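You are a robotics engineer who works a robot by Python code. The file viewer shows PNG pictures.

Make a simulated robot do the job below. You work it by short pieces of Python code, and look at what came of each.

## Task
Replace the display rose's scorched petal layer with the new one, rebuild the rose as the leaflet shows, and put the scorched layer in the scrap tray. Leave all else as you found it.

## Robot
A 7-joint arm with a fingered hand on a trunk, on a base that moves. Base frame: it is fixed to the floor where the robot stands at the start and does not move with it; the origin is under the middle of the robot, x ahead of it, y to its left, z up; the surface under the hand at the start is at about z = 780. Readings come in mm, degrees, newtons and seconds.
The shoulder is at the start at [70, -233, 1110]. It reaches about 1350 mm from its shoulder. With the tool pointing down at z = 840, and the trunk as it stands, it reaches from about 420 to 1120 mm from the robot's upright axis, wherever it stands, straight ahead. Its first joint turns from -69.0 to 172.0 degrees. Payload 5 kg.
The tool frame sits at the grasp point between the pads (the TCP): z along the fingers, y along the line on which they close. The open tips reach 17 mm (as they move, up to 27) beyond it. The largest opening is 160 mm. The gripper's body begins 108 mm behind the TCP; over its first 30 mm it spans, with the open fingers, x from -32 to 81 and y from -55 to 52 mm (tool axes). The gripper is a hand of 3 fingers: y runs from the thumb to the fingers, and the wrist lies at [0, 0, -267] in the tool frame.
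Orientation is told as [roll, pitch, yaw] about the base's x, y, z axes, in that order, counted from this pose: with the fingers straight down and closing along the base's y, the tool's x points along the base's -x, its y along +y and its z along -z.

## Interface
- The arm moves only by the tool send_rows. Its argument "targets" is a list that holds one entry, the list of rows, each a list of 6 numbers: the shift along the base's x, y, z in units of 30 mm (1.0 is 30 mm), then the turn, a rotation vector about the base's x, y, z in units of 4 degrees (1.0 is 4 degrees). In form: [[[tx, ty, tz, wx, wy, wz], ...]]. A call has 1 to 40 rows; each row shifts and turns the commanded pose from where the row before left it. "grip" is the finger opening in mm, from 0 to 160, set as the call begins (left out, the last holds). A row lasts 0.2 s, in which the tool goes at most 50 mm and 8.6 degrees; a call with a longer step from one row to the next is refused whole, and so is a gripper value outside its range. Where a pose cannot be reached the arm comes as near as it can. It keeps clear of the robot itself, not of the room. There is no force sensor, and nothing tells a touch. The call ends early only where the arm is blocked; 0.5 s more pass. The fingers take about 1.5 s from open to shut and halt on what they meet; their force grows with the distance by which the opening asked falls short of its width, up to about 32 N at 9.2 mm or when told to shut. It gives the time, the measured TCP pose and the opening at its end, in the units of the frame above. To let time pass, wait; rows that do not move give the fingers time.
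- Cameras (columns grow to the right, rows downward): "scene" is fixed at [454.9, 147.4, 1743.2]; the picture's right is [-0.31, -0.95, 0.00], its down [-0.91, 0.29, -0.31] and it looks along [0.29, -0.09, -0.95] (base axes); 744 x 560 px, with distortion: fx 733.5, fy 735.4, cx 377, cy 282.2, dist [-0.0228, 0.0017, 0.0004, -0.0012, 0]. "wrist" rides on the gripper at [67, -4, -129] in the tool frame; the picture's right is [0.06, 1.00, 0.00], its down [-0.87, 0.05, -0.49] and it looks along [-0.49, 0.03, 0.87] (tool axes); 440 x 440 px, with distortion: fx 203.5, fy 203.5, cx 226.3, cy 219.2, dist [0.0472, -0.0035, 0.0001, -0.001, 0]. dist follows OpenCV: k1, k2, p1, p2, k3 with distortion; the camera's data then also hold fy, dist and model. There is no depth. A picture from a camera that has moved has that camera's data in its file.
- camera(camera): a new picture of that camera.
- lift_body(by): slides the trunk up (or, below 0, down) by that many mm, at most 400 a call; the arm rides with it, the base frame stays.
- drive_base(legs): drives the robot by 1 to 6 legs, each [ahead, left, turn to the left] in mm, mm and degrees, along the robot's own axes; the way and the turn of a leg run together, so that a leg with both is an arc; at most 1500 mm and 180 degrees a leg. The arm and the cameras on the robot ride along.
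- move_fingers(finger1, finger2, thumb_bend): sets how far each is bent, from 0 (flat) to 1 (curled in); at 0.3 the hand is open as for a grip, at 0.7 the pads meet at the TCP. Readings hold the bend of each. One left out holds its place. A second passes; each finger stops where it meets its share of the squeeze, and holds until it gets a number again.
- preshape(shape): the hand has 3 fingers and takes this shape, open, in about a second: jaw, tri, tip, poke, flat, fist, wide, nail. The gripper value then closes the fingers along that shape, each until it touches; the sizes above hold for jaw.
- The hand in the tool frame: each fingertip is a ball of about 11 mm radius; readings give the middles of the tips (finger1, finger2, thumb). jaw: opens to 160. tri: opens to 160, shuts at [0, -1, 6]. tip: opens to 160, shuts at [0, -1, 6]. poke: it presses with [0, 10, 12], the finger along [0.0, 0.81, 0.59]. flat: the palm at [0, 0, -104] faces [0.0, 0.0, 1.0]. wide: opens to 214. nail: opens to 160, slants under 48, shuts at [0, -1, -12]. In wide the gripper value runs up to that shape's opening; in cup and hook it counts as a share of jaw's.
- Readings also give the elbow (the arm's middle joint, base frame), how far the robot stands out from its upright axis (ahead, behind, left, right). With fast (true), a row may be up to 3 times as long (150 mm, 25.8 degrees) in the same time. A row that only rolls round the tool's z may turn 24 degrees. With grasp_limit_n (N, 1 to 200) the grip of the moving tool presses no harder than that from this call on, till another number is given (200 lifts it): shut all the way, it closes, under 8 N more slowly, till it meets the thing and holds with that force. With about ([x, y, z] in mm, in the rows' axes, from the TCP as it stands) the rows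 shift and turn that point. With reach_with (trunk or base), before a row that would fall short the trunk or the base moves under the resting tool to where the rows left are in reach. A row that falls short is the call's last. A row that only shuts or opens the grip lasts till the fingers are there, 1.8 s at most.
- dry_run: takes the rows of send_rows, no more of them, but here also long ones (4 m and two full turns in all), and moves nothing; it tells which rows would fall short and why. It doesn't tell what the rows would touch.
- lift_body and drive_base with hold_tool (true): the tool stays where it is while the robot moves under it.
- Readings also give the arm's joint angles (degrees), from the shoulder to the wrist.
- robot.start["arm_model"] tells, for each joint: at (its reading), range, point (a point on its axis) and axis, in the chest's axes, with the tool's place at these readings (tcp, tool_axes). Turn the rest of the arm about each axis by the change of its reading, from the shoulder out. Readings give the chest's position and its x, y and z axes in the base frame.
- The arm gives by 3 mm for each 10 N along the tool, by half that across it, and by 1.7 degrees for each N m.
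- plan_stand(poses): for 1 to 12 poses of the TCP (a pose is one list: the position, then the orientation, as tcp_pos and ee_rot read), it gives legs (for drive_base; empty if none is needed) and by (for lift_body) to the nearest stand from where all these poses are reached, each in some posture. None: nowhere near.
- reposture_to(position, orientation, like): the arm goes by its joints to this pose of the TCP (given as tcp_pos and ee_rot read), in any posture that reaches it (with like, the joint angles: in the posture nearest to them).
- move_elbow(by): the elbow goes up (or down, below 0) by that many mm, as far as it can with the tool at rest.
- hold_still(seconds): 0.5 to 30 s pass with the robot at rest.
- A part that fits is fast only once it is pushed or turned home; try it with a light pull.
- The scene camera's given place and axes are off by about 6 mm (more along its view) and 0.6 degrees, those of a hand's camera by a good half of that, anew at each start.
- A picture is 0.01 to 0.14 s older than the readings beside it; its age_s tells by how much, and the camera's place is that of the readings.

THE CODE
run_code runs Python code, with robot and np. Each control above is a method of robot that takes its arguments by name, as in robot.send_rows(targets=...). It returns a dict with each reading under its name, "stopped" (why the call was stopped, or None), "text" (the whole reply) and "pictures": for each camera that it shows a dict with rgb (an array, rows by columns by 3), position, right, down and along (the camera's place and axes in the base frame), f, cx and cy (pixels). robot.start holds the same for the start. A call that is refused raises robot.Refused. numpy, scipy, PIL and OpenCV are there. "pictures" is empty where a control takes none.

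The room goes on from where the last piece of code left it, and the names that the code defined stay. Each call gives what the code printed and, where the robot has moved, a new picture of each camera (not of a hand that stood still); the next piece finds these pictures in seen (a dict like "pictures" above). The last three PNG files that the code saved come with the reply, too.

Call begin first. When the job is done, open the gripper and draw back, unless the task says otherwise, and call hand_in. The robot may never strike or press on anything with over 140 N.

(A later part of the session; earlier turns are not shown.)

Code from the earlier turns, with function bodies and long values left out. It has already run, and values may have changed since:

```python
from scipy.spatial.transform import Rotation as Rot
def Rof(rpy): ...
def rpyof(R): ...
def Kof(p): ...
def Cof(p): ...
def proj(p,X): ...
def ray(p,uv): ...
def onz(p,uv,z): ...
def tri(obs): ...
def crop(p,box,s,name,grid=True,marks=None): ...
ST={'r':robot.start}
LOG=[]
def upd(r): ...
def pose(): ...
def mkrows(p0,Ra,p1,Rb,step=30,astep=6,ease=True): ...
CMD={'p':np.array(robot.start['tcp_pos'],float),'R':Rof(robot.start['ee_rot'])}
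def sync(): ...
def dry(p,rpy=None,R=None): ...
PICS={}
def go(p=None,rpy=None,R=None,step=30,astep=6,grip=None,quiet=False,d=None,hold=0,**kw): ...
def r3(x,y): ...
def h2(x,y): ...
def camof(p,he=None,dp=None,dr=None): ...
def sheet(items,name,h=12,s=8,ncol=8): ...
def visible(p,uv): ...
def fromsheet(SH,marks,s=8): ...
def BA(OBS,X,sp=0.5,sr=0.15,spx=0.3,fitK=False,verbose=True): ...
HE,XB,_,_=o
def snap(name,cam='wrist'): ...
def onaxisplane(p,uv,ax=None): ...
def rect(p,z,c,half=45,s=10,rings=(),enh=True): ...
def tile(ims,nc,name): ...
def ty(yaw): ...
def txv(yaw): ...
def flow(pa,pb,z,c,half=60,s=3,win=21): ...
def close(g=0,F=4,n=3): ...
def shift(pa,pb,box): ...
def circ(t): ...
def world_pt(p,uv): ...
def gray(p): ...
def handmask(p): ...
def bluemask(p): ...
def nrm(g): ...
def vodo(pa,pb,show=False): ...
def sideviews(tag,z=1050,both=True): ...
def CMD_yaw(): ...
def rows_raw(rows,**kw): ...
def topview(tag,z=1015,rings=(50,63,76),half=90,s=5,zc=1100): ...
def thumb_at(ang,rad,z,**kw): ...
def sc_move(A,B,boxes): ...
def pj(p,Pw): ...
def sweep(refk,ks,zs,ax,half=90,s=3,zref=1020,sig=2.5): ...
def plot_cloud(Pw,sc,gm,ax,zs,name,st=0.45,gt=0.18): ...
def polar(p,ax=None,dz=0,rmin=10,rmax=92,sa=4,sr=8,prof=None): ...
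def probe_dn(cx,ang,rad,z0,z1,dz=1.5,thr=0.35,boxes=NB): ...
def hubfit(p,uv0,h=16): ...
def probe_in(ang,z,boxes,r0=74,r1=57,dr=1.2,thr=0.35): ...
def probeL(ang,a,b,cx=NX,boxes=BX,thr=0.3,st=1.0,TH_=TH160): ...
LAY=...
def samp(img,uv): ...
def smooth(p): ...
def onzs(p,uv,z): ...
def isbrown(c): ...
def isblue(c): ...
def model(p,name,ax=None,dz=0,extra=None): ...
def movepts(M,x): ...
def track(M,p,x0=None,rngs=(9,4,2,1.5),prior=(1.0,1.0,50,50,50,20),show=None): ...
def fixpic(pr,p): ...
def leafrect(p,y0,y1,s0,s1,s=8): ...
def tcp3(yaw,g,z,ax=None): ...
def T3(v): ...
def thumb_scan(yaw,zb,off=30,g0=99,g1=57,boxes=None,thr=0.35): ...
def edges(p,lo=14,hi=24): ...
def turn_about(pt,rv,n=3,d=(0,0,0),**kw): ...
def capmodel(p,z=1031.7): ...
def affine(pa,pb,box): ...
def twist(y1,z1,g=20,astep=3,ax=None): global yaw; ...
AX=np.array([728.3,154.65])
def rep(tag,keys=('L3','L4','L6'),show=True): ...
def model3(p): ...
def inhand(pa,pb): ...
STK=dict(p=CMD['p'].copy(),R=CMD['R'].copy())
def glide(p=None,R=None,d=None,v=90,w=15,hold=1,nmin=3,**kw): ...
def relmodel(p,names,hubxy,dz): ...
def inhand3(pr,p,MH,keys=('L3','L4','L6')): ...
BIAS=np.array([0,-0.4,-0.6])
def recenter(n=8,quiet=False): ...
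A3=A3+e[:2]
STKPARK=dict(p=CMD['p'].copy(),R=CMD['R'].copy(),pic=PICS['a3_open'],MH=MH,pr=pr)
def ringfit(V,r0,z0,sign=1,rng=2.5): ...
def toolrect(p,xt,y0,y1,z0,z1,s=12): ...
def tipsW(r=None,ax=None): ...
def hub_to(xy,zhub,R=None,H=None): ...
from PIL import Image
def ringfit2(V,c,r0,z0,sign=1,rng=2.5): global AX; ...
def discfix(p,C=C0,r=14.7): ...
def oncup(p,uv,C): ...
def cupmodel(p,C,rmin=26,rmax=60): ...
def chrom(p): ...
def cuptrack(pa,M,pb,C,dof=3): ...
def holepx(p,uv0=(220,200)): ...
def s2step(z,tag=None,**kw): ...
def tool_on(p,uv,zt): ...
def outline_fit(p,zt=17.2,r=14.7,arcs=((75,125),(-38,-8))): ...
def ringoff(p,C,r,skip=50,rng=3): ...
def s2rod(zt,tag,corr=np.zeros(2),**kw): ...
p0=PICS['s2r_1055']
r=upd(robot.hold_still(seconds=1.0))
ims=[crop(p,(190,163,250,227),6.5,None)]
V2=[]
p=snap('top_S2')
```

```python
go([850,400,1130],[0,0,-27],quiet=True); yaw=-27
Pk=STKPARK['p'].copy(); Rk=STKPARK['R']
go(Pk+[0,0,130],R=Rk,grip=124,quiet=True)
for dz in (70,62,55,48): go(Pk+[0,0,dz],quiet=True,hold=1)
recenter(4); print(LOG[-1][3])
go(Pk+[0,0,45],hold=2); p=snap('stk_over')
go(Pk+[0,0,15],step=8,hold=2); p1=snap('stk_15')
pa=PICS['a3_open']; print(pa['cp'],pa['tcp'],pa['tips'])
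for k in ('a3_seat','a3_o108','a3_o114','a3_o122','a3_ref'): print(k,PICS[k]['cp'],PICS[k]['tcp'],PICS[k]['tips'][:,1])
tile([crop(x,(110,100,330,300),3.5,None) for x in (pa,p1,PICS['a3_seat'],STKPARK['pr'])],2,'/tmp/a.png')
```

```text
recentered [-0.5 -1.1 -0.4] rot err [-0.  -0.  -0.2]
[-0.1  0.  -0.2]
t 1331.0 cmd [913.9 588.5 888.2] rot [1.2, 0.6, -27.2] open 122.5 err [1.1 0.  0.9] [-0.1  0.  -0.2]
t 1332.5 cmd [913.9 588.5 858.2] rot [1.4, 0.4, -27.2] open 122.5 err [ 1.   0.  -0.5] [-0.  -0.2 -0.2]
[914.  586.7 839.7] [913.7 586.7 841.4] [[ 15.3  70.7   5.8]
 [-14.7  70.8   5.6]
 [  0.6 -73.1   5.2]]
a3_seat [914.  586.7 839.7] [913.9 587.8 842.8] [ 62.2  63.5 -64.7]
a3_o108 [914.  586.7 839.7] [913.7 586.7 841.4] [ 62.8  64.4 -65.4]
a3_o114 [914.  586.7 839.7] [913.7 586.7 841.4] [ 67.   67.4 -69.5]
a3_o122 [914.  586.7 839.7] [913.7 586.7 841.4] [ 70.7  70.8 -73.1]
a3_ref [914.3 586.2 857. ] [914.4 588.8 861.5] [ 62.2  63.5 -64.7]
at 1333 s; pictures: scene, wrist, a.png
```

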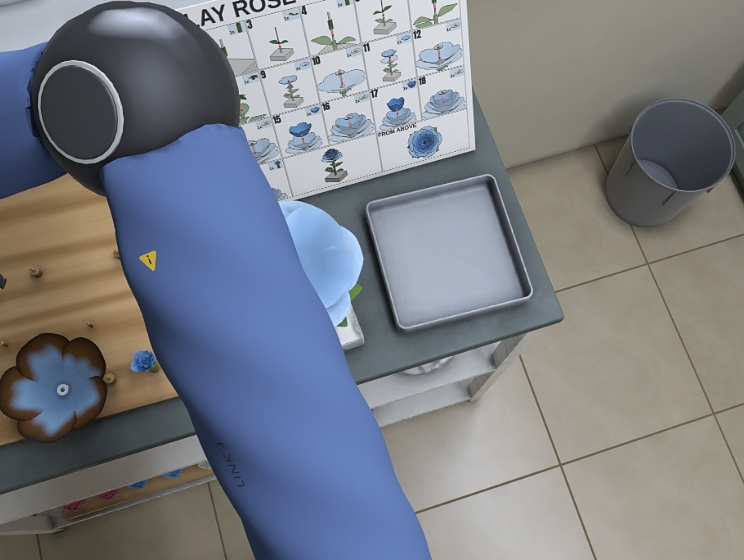

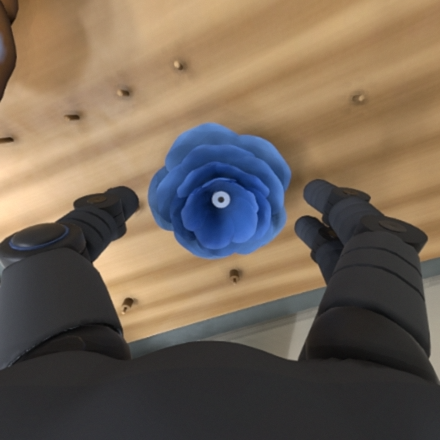

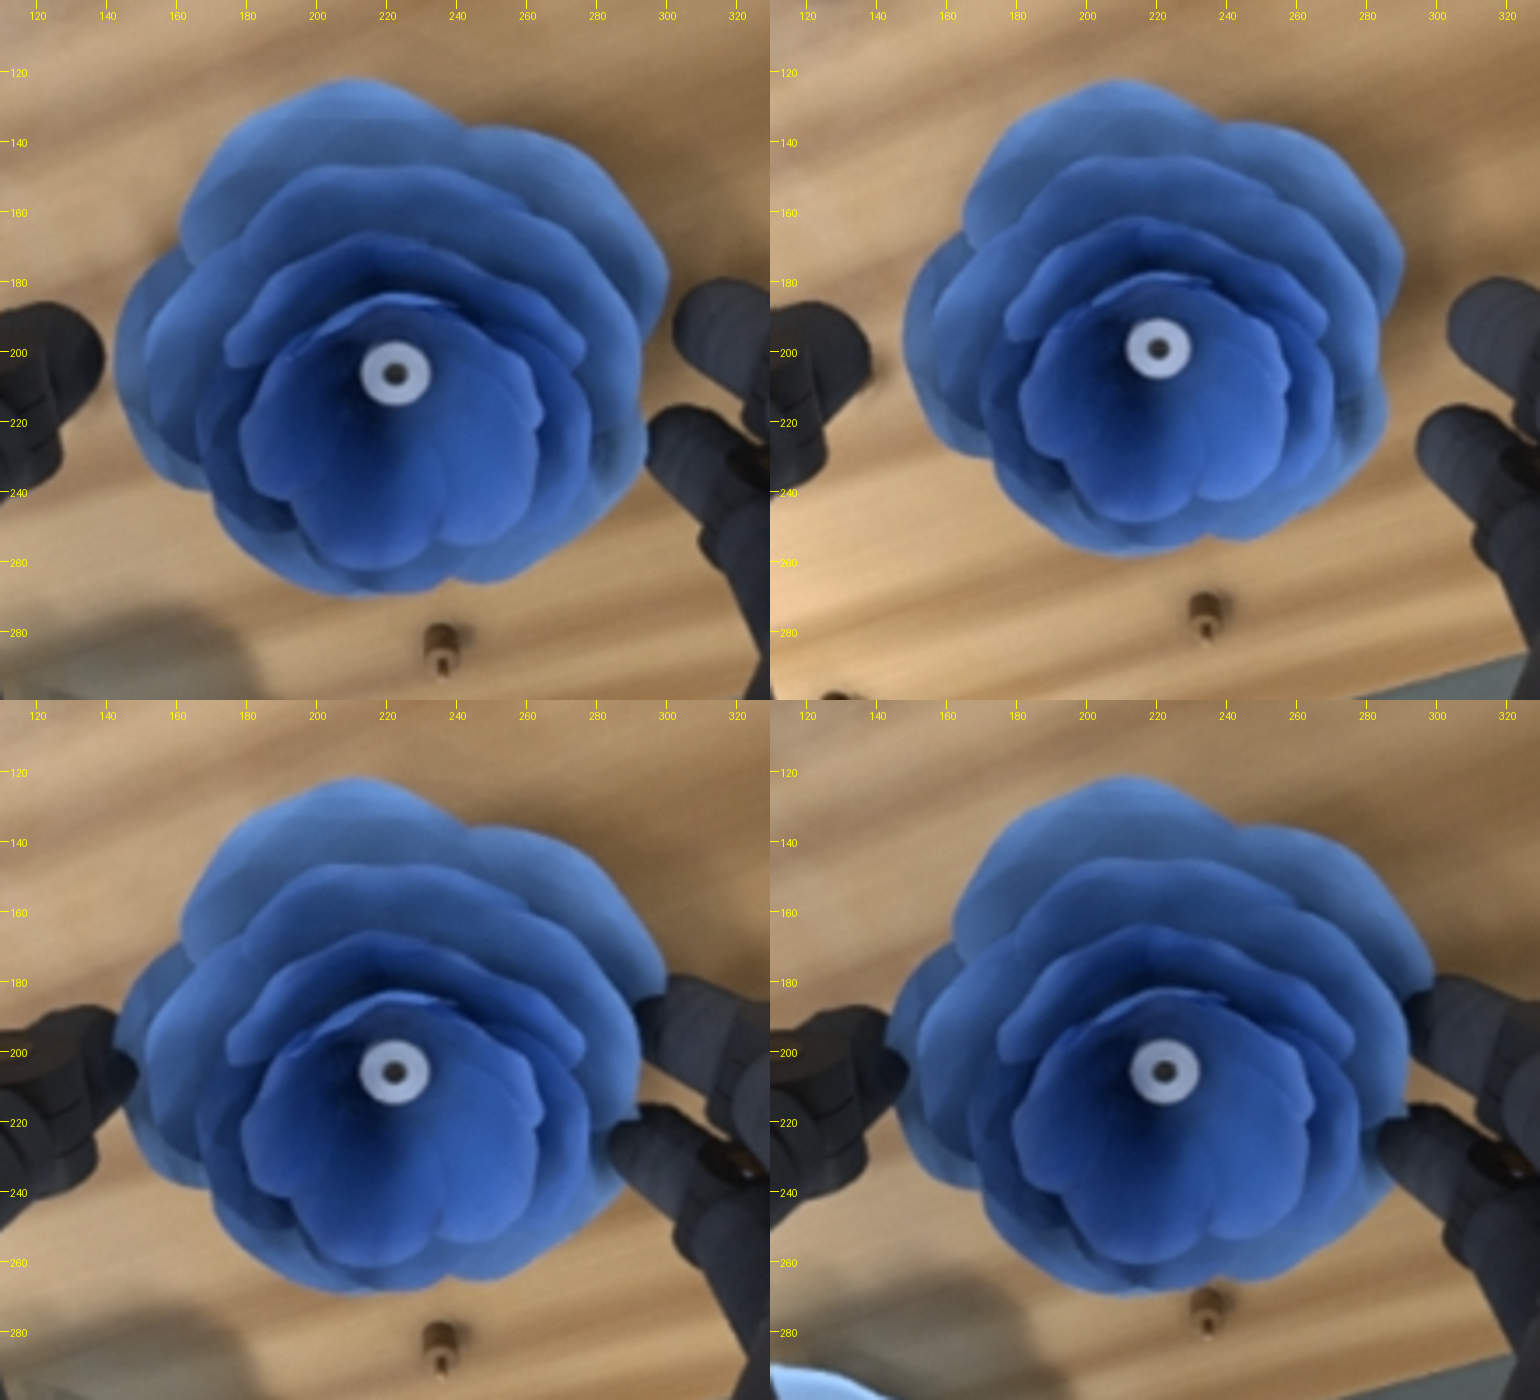

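```python
cA=np.array([914.5,590.9])
go(Pk+[0,0,50],grip=140,quiet=True)
off=(Rof([0,0,-27])@HE['t'])[:2]; print(HE['t'],off)
ims=[]
go(np.r_[cA-off,895],[0,0,-27],quiet=True)
go(np.r_[cA-off,845],step=10,hold=2,quiet=True); p=snap('bore0'); uv=pj(p,np.r_[cA,833.]); print(uv)
c,ab=hubfit(p,uv,h=22); X=onz(p,c,833); print(c,ab,X,p['position'])
for k,d in enumerate([(0,0),(4,0),(-4,0),(0,4),(0,-4)]):
    go(np.r_[X[:2]-off+d,845],hold=2,quiet=True); p=snap('bore%d'%(k+1)); uv=pj(p,X)
    im=crop(p,(int(uv[0])-18,int(uv[1])-20,int(uv[0])+18,int(uv[1])+20),9,None); ims.append(Image.fromarray(np.clip((np.asarray(im)/255.)**0.7*255,0,255).astype(np.uint8)))
tile(ims,5,'/tmp/a.png')
go(d=[0,0,50],quiet=True)
```

```text
[  69.3   -0.2 -134.9] [-61.8  31.3]
[225.6 102.3]
[222.2 101.5] [24.2 28.9] [913.3 589.2 833. ] [914.5 590.9 979.9]
at 1340 s; pictures: scene, wrist, a.png
```

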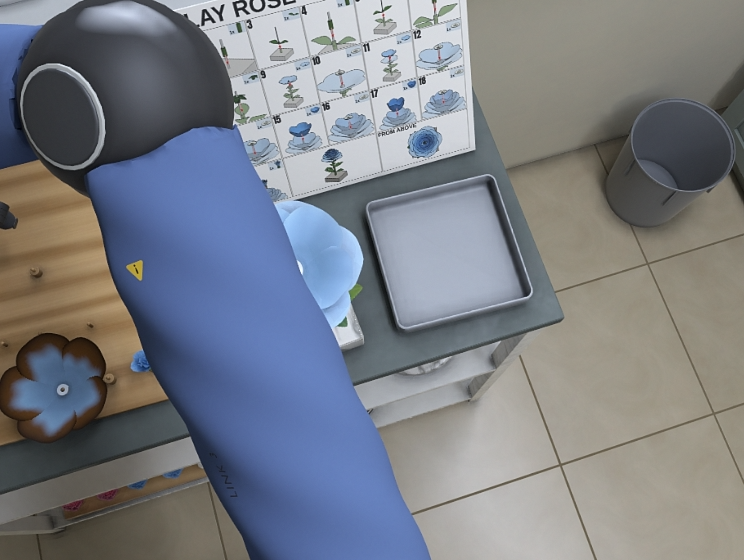

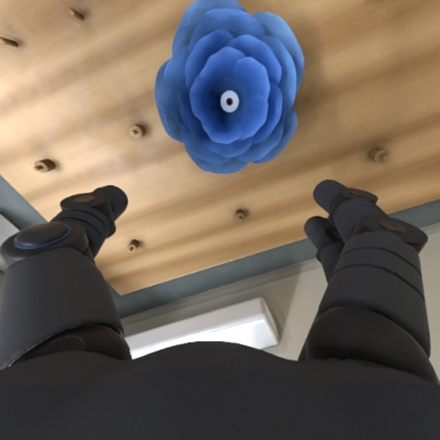

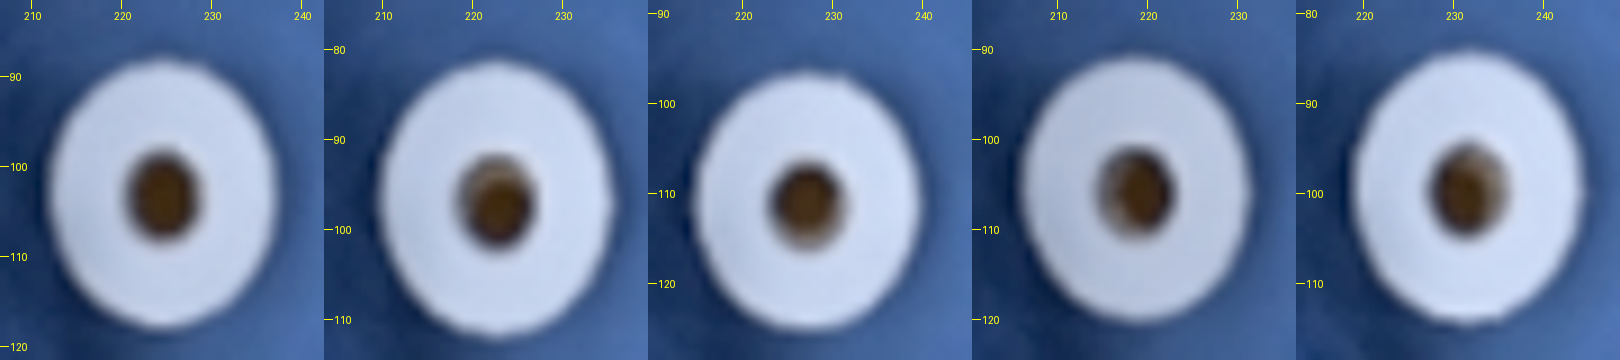

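```python
go(Pk+[0,0,50],R=Rk,grip=124,hold=2,quiet=True)
go(Pk+[0,0,15],step=10,quiet=True)
prS,MHS=STKPARK['pr'],STKPARK['MH']
def ih(tag,keys=('L3','L4','L6'),pr_=None,MH_=None):
    p=snap(tag); o=inhand3(pr_ or prS,p,MH_ or MHS,keys)
    print(tag,'z %.1f'%CMD['p'][2],'op',ST['r']['opening'],' | '.join('%s d%s t%s'%(k,v[:3].round(1),v[3:].round(1)) for k,v in o.items())); return o
go(Pk+[0,0,1.3],step=4,hold=2,quiet=True); o=ih('stk_dn')
print('a3_open',{k:v.round(1) for k,v in inhand3(prS,PICS['a3_open'],MHS).items()})
print(hubfit(PICS['stk_dn'],(222,206)),hubfit(prS,(222,206)),hubfit(PICS['a3_open'],(222,206)))
```

```text
stk_dn z 844.5 op 123.1 L3 d[-0.4 -1.8 -1.5] t[0.1 1.  0.4] | L4 d[-0.4 -1.8 -1.4] t[0.3 1.3 0.2] | L6 d[ 0.6 -1.4 -1.9] t[1.1 0.6 0.8]
a3_open {'L3': array([-0.2,  0.5,  1.3,  0.6,  0.6,  0.3]), 'L4': array([-0.3,  0.4,  1.5,  0.8,  1.2,  0.1]), 'L6': array([0.8, 0.7, 0.8, 1.6, 0.2, 0.6])}
(array([220.1, 204.7]), array([17.5, 18.9])) (array([222.6, 205.7]), array([17.8, 18.8])) (array([222.6, 206.3]), array([17.7, 19.2]))
at 1344 s; pictures: scene, wrist
```

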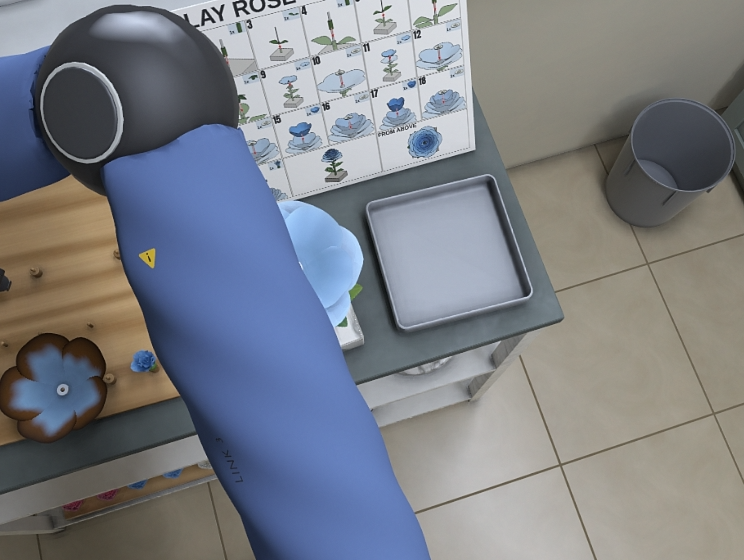

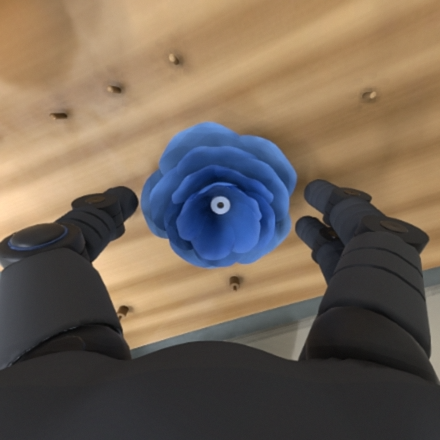

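```python
def Rz(v,y=None): return Rot.from_euler('z',yaw if y is None else y,degrees=True).apply(v)
for it in range(3):
    d=o['L3'][:3]-[0,0,0.3]
    if np.linalg.norm(d)<0.7: break
    go(d=Rz(d*0.9),hold=2,quiet=True); o=ih('stk_c%d'%it)
for g in (116,112,108,104):
    go(grip=g,hold=3,quiet=True,grasp_limit_n=2); o=ih('stk_g%d'%g)
print(ST['r']['fingertips'])
```

```text
stk_c0 z 842.9 op 123.1 L3 d[ 0.2  0.1 -0.4] t[0.3 0.9 0.3] | L4 d[ 0.1  0.1 -0.2] t[0.4 1.3 0.2] | L6 d[ 1.1  0.4 -0.7] t[1.2 0.5 0.6]
stk_c1 z 842.3 op 123.1 L3 d[0.1 0.5 0.7] t[0.3 0.8 0.4] | L4 d[-0.1  0.4  1. ] t[0.4 1.4 0.2] | L6 d[1.2 0.9 0.3] t[1.3 0.1 0.8]
stk_g116 z 842.3 op 117.0 L3 d[0.1 0.5 0.7] t[0.4 0.8 0.4] | L4 d[-0.1  0.4  1. ] t[0.3 1.4 0.4] | L6 d[1.1 0.9 0.3] t[1.4 0.2 0.8]
stk_g112 z 842.3 op 111.7 L3 d[-0.   0.5  0.8] t[0.4 0.9 0.5] | L4 d[-0.   0.4  0.9] t[0.4 1.3 0.3] | L6 d[1.1 0.8 0.3] t[1.2 0.2 0.8]
stk_g108 z 842.3 op 107.5 L3 d[-0.1  0.5  0.9] t[0.5 0.9 0.5] | L4 d[-0.1  0.4  1. ] t[0.4 1.4 0.4] | L6 d[1.1 1.  0.3] t[1.6 0.2 0.7]
stk_g104 z 842.3 op 103.5 L3 d[0.  0.4 1. ] t[0.5 0.8 0.5] | L4 d[0.1 0.3 1. ] t[0.6 1.1 0.3] | L6 d[0.9 0.5 0.6] t[1.2 0.3 0.7]
[[14.7, 61.8, 6.5], [-15.1, 63.2, 6.4], [-0.3, -64.2, 5.5]]
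at 1351 s; pictures: scene, wrist
```

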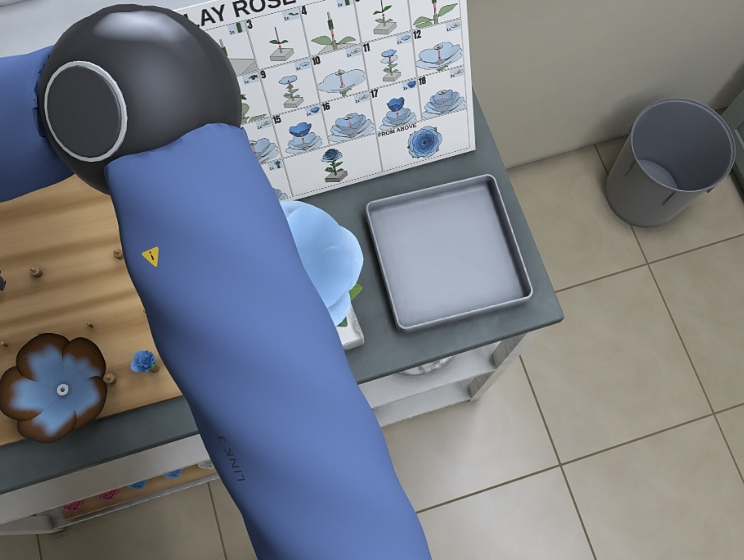

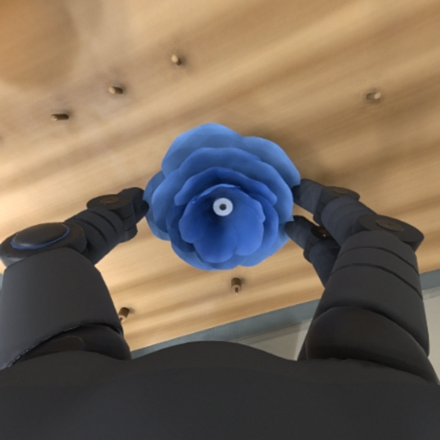

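```python
go(grip=99,hold=5,quiet=True,grasp_limit_n=2.8); o=ih('stk_g99'); print(ST['r']['fingertips'])
for dz in (1.5,2,3,4):
    go(d=[0,0,dz],hold=1,quiet=True); o=ih('stk_l%g'%CMD['p'][2])
print(ST['r']['fingertips'])
```

```text
stk_g99 z 842.3 op 103.4 L3 d[0.1 0.3 0.7] t[0.7 0.7 0.5] | L4 d[0.1 0.3 0.7] t[0.8 1.  0.3] | L6 d[1.  0.5 0.2] t[1.7 0.1 0.6]
[[15.0, 61.2, 6.1], [-15.1, 63.2, 6.4], [-0.3, -64.2, 5.5]]
stk_l843.757 z 843.8 op 103.4 L3 d[0.4 0.4 0.5] t[0.8 0.2 0.6] | L4 d[0.5 0.3 0.4] t[0.8 0.1 0.4] | L6 d[0.8 0.3 0.2] t[ 1.2 -0.2  0.6]
stk_l845.757 z 845.8 op 103.4 L3 d[0.4 0.4 0.5] t[0.7 0.3 0.5] | L4 d[0.4 0.3 0.4] t[0.9 0.3 0.3] | L6 d[0.7 0.2 0.3] t[ 1.  -0.   0.8]
stk_l848.757 z 848.8 op 103.4 L3 d[0.3 0.4 0.5] t[0.7 0.4 0.5] | L4 d[0.4 0.4 0.4] t[0.9 0.4 0.3] | L6 d[1.  0.4 0. ] t[ 1.3 -0.1  0.6]
stk_l852.757 z 852.8 op 103.4 L3 d[0.8 0.3 0.5] t[ 0.7 -0.3  0.7] | L4 d[0.8 0.3 0.4] t[ 0.9 -0.6  0.5] | L6 d[ 0.3 -0.1  0.6] t[ 0.4 -0.1  0.7]
[[15.0, 61.2, 6.1], [-15.1, 63.2, 6.4], [-0.3, -64.2, 5.5]]
at 1354 s; pictures: scene, wrist
```

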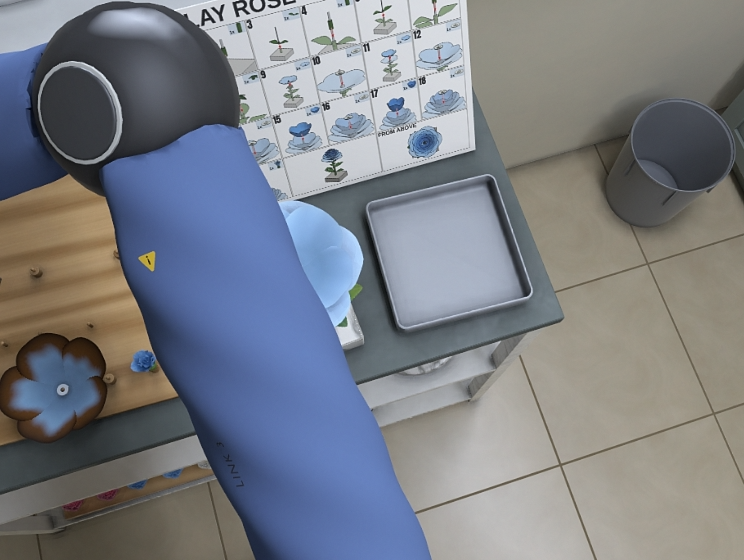

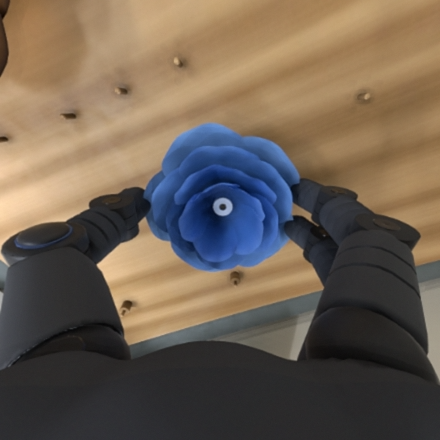

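```python
glide(d=[0,0,25],v=30); o1=ih('stk_up')
pc=PICS['stk_c1']; pu=PICS['stk_up']
hc=hubfit(pc,(222,206))[0]; hu=hubfit(pu,(222,206))[0]
zt6=pc['cp'][2]-835.5
T6c=tool_on(pc,hc,zt6); T6u=tool_on(pu,hu,zt6); print(hc,hu,T6c,T6u)
dn=pc['cR'].T@np.array([0,0,-1.]); T3c=T6c+35.5*dn
oc=inhand3(prS,pc,MHS); dd=o1['L3'][:3]-oc['L3'][:3]; dt=o1['L3'][3:]-oc['L3'][3:]; print('L3 change',dd,dt,'L4',o1['L4']-oc['L4'])
T3u=T3c+pc['cR'].T@Rz(dd); print('T3',T3c,T3u,'bore dir',(T3u-T6u)/35.5, 'down',dn)
b=CMD['R']@((T3u-T6u)/np.linalg.norm(T3u-T6u)); rv=np.degrees(np.cross(b,[0,0,-1])); print('level by (yaw frame)',Rz(rv,-yaw))
print(MHS['L3']['c'],prS['cp'])
```

```text
stk_up z 877.8 op 103.4 L3 d[0.5 0.1 0.4] t[0.1 0.  0.6] | L4 d[ 0.5 -0.   0.4] t[ 0.3 -0.3  0.5] | L6 d[ 0.3 -0.1  0.6] t[ 0.4 -0.1  0.8]
[222.8 206.4] [222.5 206.4] [0.4 1.8 6.8] [0.4 1.6 6.8]
L3 change [ 0.4 -0.4 -0.3] [-0.2 -0.8  0.2] L4 [ 0.6 -0.5 -0.6 -0.  -1.7  0.2]
T3 [-0.   1.  42.2] [-0.4  0.6 42.6] bore dir [-0. -0.  1.] down [-0. -0.  1.]
level by (yaw frame) [0.4 0.6 0. ]
[915.  588.7 816.5] [914.3 586.2 857. ]
at 1356 s; pictures: scene, wrist
```

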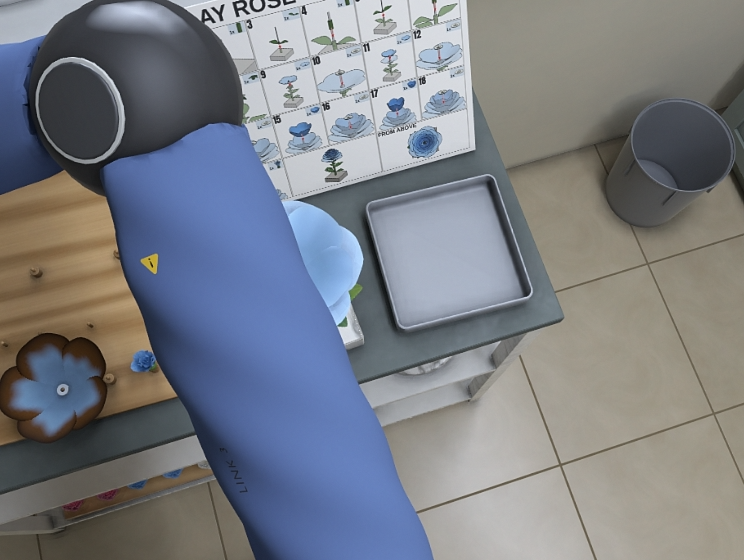

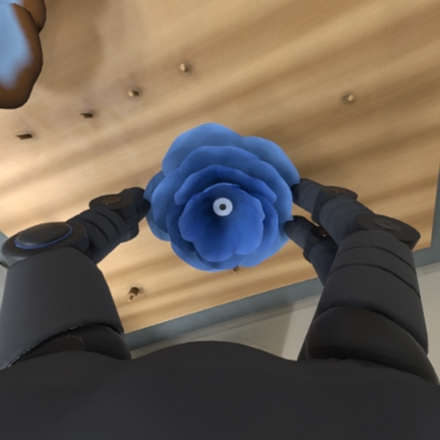

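```python
rays=[]
for k in ('bore0','bore1','bore2','bore3','bore4','bore5','stk_dn','stk_c0','stk_c1','stk_15','stk_over'):
    p=PICS[k]; uv=pj(p,np.array([913.3,589.2,835.])); c,ab=hubfit(p,uv,h=22 if 'bore' in k else 16); o_,d_=ray(p,c); d_=d_/np.linalg.norm(d_); rays.append((o_,d_)); print(k,onz(p,c,835.5).round(1),ab.round(1))
A=sum(np.eye(3)-np.outer(d,d) for o_,d in rays); bb=sum((np.eye(3)-np.outer(d,d))@o_ for o_,d in rays); X6=np.linalg.solve(A,bb); print(X6)
glide(R=Rot.from_rotvec(Rz([0.3,0.7,0]),degrees=True).as_matrix()@CMD['R'],d=[0,0,40],v=50)
glide([880,560,1125],v=100); o=ih('stk_t0')
Rn=Rot.from_euler('z',22,degrees=True).as_matrix()@CMD['R']
glide([800,200,1125],R=Rn,v=100); 
def ih(tag,keys=('L3','L4','L6'),pr_=None,MH_=None,y0=-27):
    global yaw
    p=snap(tag); ys=yaw; yaw=y0
    try: o=inhand3(pr_ or prS,p,MH_ or MHS,keys)
    finally: yaw=ys
    print(tag,'z %.1f'%CMD['p'][2],'op',ST['r']['opening'],' | '.join('%s d%s t%s'%(k,v[:3].round(1),v[3:].round(1)) for k,v in o.items()),hubfit(p,(222,206))[0].round(1)); return o
yaw=-5; o=ih('stk_t1')
```

```text
bore0 [913.3 589.2 835.5] [24.2 29. ]
bore1 [913.5 588.5 835.5] [24.1 28.8]
bore2 [914.1 588.7 835.5] [24.6 29.6]
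bore3 [913.9 588.3 835.5] [23.9 27.7]
bore4 [913.3 588.7 835.5] [24.1 28.5]
bore5 [913.4 589.1 835.5] [24.3 29.1]
stk_dn [913.3 588.7 835.5] [17.5 18.9]
stk_c0 [913.1 588.9 835.5] [17.5 19.1]
stk_c1 [913.6 589.2 835.5] [17.5 19.2]
stk_15 [914.5 588.6 835.5] [16.4 17.7]
stk_over [913.4 589.2 835.5] [14.9 15.5]
[913.6 588.8 835.4]
stk_t0 z 1125.0 op 103.4 L3 d[-1.6  2.1  1.1] t[2.6 2.4 1. ] | L4 d[0.7 0.2 0.5] t[ 0.8 -0.8  0.5] | L6 d[ 0.3 -0.1  0.4] t[ 0.4 -0.3  0.9]
stk_t1 z 1125.0 op 103.4 L3 d[1.3 0.3 0.8] t[ 0.6 -0.8  1.3] | L4 d[ 0.8 -0.6 -0. ] t[-0.1 -1.2  0.7] | L6 d[ 0.4 -0.1 -0.1] t[ 0.2 -0.8  1. ] [222.1 206.5]
at 1368 s; pictures: scene, wrist
```

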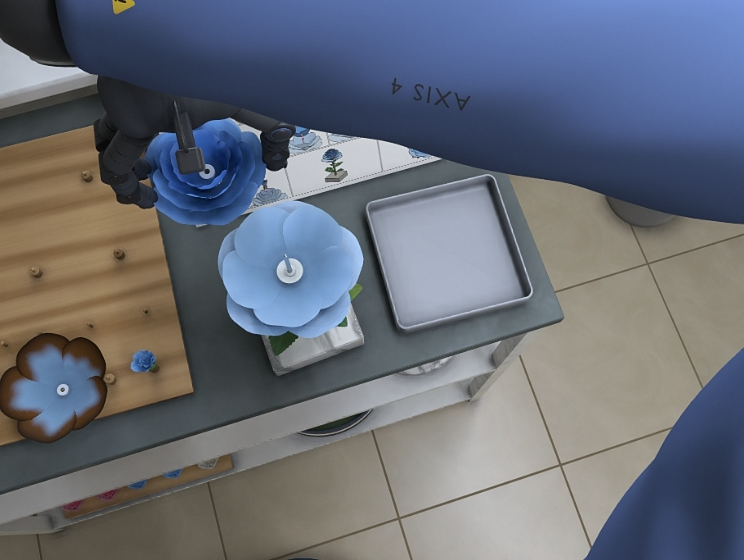

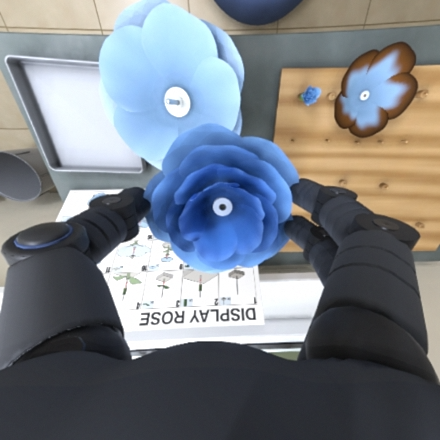

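```python
H3=np.array([-0.35,0.55,42.5]); H6=np.array([0.35,1.4,6.8])
print('bore dir',CMD['R']@(H3-H6)/35.7)
Pt=hub_to(AX,1043,H=H3); print(Pt)
S=[]
for k,(a,dz) in enumerate([(-75,8),(-60,4),(-75,0)]):
    glide(Pt+np.r_[a*txv(yaw),dz],v=50,hold=2); p=snap('stk_s%d'%k); S.append(p)
    r=ST['r']; off,rr,n=ringoff(p,[AX[0],AX[1],984],14.7,skip=0); print(k,'ring off',off.round(2),round(rr,2),n,'reading err',(np.array(r['tcp_pos'])-CMD['p']-BIAS).round(1),Rot.from_matrix(Rof(r['ee_rot'])@CMD['R'].T).as_rotvec(degrees=True).round(2),'vodo',vodo(S[0],p)[0].round(2))
ims=[]
for p in S:
    m=pj(p,np.array([[AX[0],AX[1],986],[AX[0],AX[1],1034.5]])); c=m.mean(0).astype(int); ims.append(crop(p,(c[0]-25,c[1]-25,c[0]+25,c[1]+25),9,None,marks=m))
tile(ims,3,'/tmp/a.png')
```

```text
bore dir [-0.  0. -1.]
[ 728.8  152.9 1085.5]
0 ring off [-1.7 -1. ] 14.71 60 reading err [ 1.7  1.4 -0.3] [-0.2 -0.1 -0.3] vodo [0. 0. 0. 0. 0. 0.]
1 ring off [-2.3 -0.6] 14.05 48 reading err [0.8 0.2 0.2] [-0.2 -0.1 -0.3] vodo [-0.3 -0.6  1.3 -0.   0.1  0. ]
2 ring off [-1.7 -0.3] 14.66 59 reading err [0.7 0.4 0.6] [-0.2 -0.1 -0.3] vodo [ 0.1 -0.7  1.  -0.   0.   0. ]
at 1373 s; pictures: scene, wrist, a.png
```

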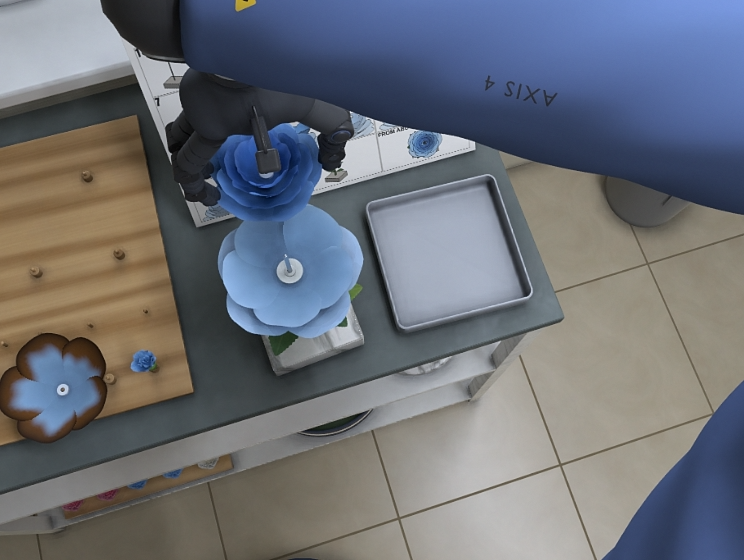

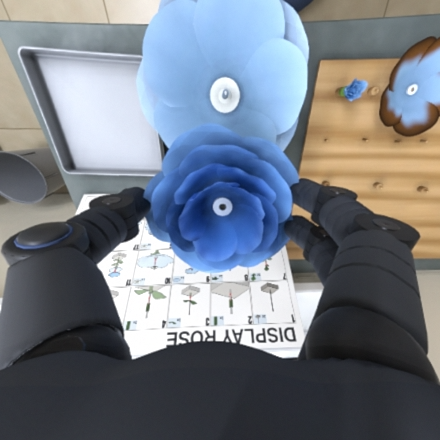

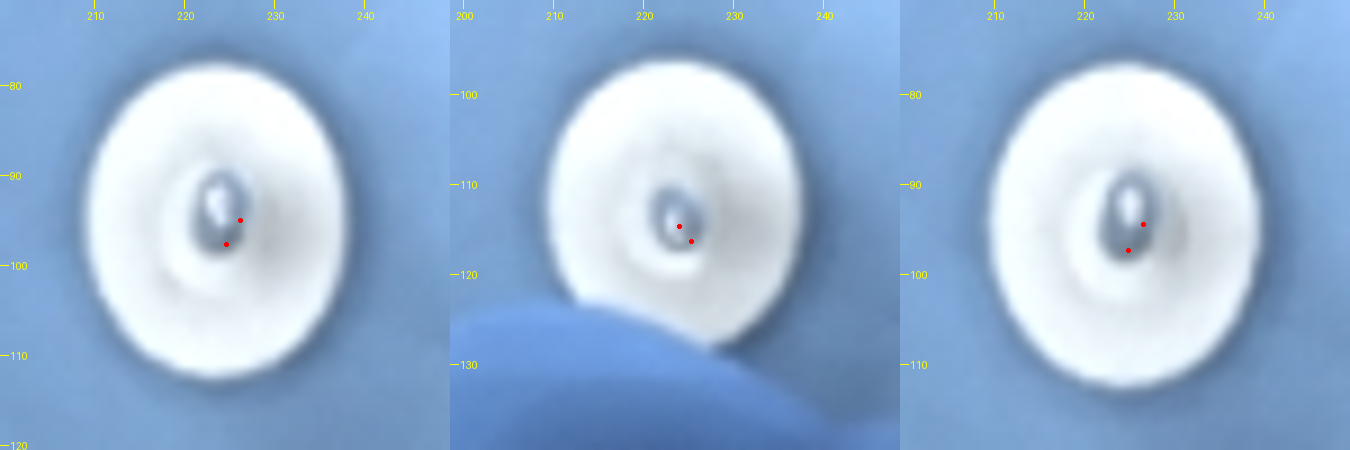

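```python
TIP=onz(S[2],(225.0,92.3),1032.5); print(TIP, onz(S[0],(224.1,92.7),1032.5)[:2]+vodo(S[2],S[0])[0][:2])
TIPxy=TIP[:2]
def hubtrue(p,H):
    e=vodo(S[2],p)[0]; return p['cp']+e[:3]+Rot.from_rotvec(e[3:],degrees=True).apply(p['cR']@H),e
CORR=np.zeros(3)
def stkstep(zh,tag=None,gain=0.5,v=15,show=True):
    global CORR
    P=hub_to(TIPxy,zh,H=H3)+CORR
    glide(P,v=v,nmin=2,hold=2); tag=tag or 'stkr_%g'%zh; o=ih(tag); h,e=hubtrue(PICS[tag],H3)
    err=h-np.r_[TIPxy,zh]; print('    hub err',err.round(2),'rot',e[3:].round(2)); CORR[:2]-=gain*err[:2]; return o
for z in (1043,1040,1037.5): stkstep(z,v=50 if z==1043 else 15)
```

```text
[ 726.8  153.5 1032.5] [726.4 153.7]
stkr_1043 z 1085.5 op 103.4 L3 d[1.1 0.2 0.8] t[ 0.8 -0.4  1.3] | L4 d[ 0.4 -0.7 -0. ] t[-0.3 -1.   0.8] | L6 d[ 0.3 -0.3 -0.1] t[-0.1 -1.2  0.9] [222.  206.3]
    hub err [-1.3 -2.4  0.6] rot [0.3 0.1 0.4]
stkr_1040 z 1082.5 op 103.4 L3 d[1.  0.1 0.8] t[ 0.7 -0.3  1.2] | L4 d[ 0.5 -0.7 -0. ] t[-0.4 -1.1  0.8] | L6 d[ 0.2 -0.3 -0. ] t[-0.  -1.1  1. ] [222.  206.3]
    hub err [-0.6  0.4  0.9] rot [0.2 0.2 0.2]
stkr_1037.5 z 1080.0 op 103.4 L3 d[1.2 0.2 1. ] t[ 0.8 -0.5  1.1] | L4 d[ 0.5 -0.7 -0.1] t[-0.3 -1.   0.8] | L6 d[ 0.2 -0.3  0. ] t[-0.  -1.1  0.9] [222.  206.3]
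    hub err [-0.1  0.1  1.5] rot [0.1 0.3 0.2]
at 1378 s; pictures: scene, wrist
```

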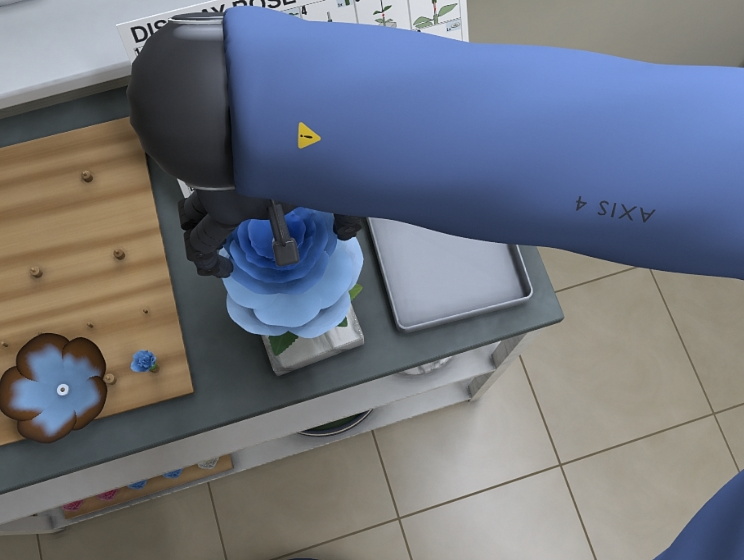

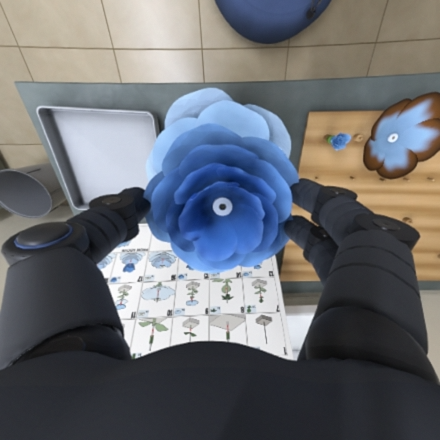

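```python
print(np.array(ST['r']['tcp_pos'])-CMD['p']-BIAS)
CORR=np.array([0.5,0.45,0])
pr2=PICS['stkr_1037.5']
for z in (1035.5,1034,1032.5,1031,1029.5):
    o=stkstep(z,gain=0); print('    local vodo',vodo(pr2,PICS['stkr_%g'%z])[0].round(2),(np.array(ST['r']['tcp_pos'])-CMD['p']-BIAS).round(1))
    if o['L6'][2]>1.2: break
```

```text
[2.2 1.6 0.5]
stkr_1035.5 z 1078.0 op 103.4 L3 d[ 1.5 -0.2  0.1] t[ 0.2 -1.2  1.4] | L4 d[ 0.4 -0.6 -0. ] t[-0.2 -1.   0.7] | L6 d[ 0.2 -0.3 -0. ] t[ 0.1 -1.2  1. ] [222.  206.3]
    hub err [-0.9  0.   0.8] rot [0.2 0.1 0.2]
    local vodo [-0.1 -0.1 -0.3  0.1 -0.   0. ] [0.3 0.7 0.5]
stkr_1034 z 1076.5 op 103.4 L3 d[0.9 0.1 1.5] t[ 0.8 -0.   1.1] | L4 d[ 0.8 -0.6  0.4] t[-0.  -1.4  0.7] | L6 d[ 0.3 -0.4  0.4] t[-0.  -1.   0.9] [221.9 206.6]
    hub err [-1.4  0.2  0.6] rot [0.  0.  0.2]
    local vodo [-0.4  0.   0.3 -0.  -0.   0. ] [0.6 1.6 1.4]
stkr_1032.5 z 1075.0 op 103.3 L3 d[ 1.2 -0.3  2.2] t[0.5 0.1 1.7] | L4 d[ 0.5 -0.7  1.8] t[-0.2 -0.4  1.1] | L6 d[ 0.8 -0.1  1.1] t[ 0.5 -0.9  1.1] [221.7 207.2]
    hub err [-2.1 -1.9 -0.3] rot [ 0.4 -0.3  0.4]
    local vodo [-0.6 -0.3  0.6  0.  -0.   0. ] [0.2 1.9 1. ]
stkr_1031 z 1073.5 op 102.7 L3 d[3.  0.4 0.7] t[ 4.1 -5.  -1.8] | L4 d[0.1 2.4 2.7] t[4.3 2.4 0.9] | L6 d[2.7 0.2 2.7] t[ 0.7 -1.3  2. ] [220.7 209.7]
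    hub err [-2.  -0.4 -1.1] rot [ 0.3 -0.3  0.1]
    local vodo [-0.5 -0.7 -0.1  0.  -0.   0. ] [0.8 1.4 1.9]
at 1382 s; pictures: scene, wrist
```

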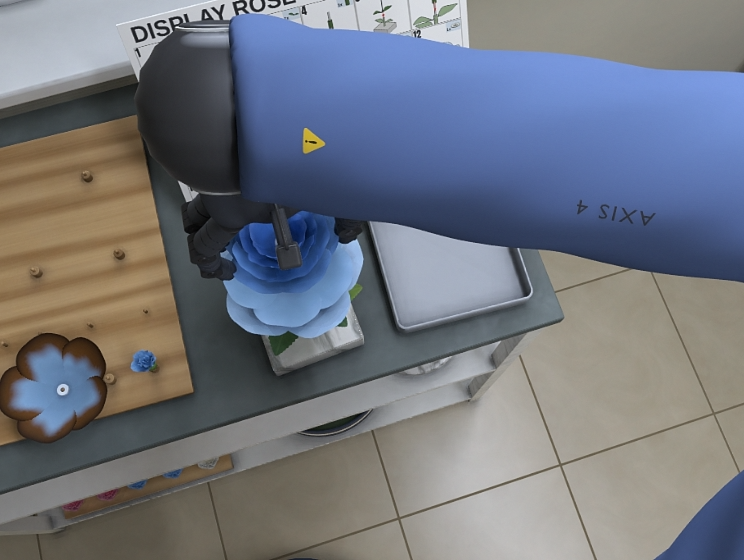

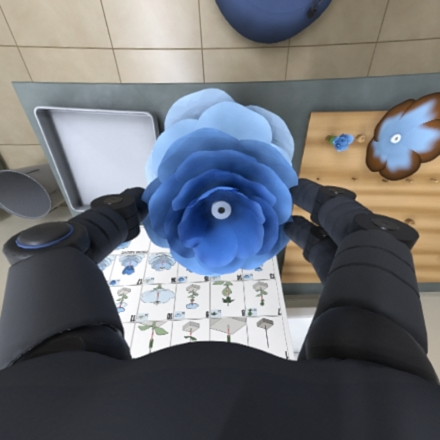

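```python
glide(d=[0,0,3],v=8); o=ih('stk_b0')
glide(d=[0,0,7],v=12); o=ih('stk_b1'); print(ST['r']['fingertips'])
tile([crop(PICS[k],(130,105,315,290),4,None) for k in ('stkr_1037.5','stkr_1031','stk_b0','stk_b1')],2,'/tmp/a.png')
```

```text
stk_b0 z 1076.5 op 102.6 L3 d[ 1.5 -1.8  2.9] t[-1.  -2.3 -1.6] | L4 d[ 1.7 -1.3  3.8] t[-0.7  0.3  1.4] | L6 d[2.7 0.2 2. ] t[ 1.  -0.9  2. ] [220.4 209.3]
stk_b1 z 1083.5 op 102.6 L3 d[ 1.6 -1.7  4. ] t[-2.1 -1.3  1.1] | L4 d[ 1.7 -1.4  3.8] t[-0.7  0.3  1.5] | L6 d[2.7 0.  2.1] t[ 0.8 -0.9  2. ] [220.4 209.3]
[[15.2, 60.3, 7.1], [-15.1, 62.3, 6.9], [0.2, -63.0, 5.5]]
at 1384 s; pictures: scene, wrist, a.png
```

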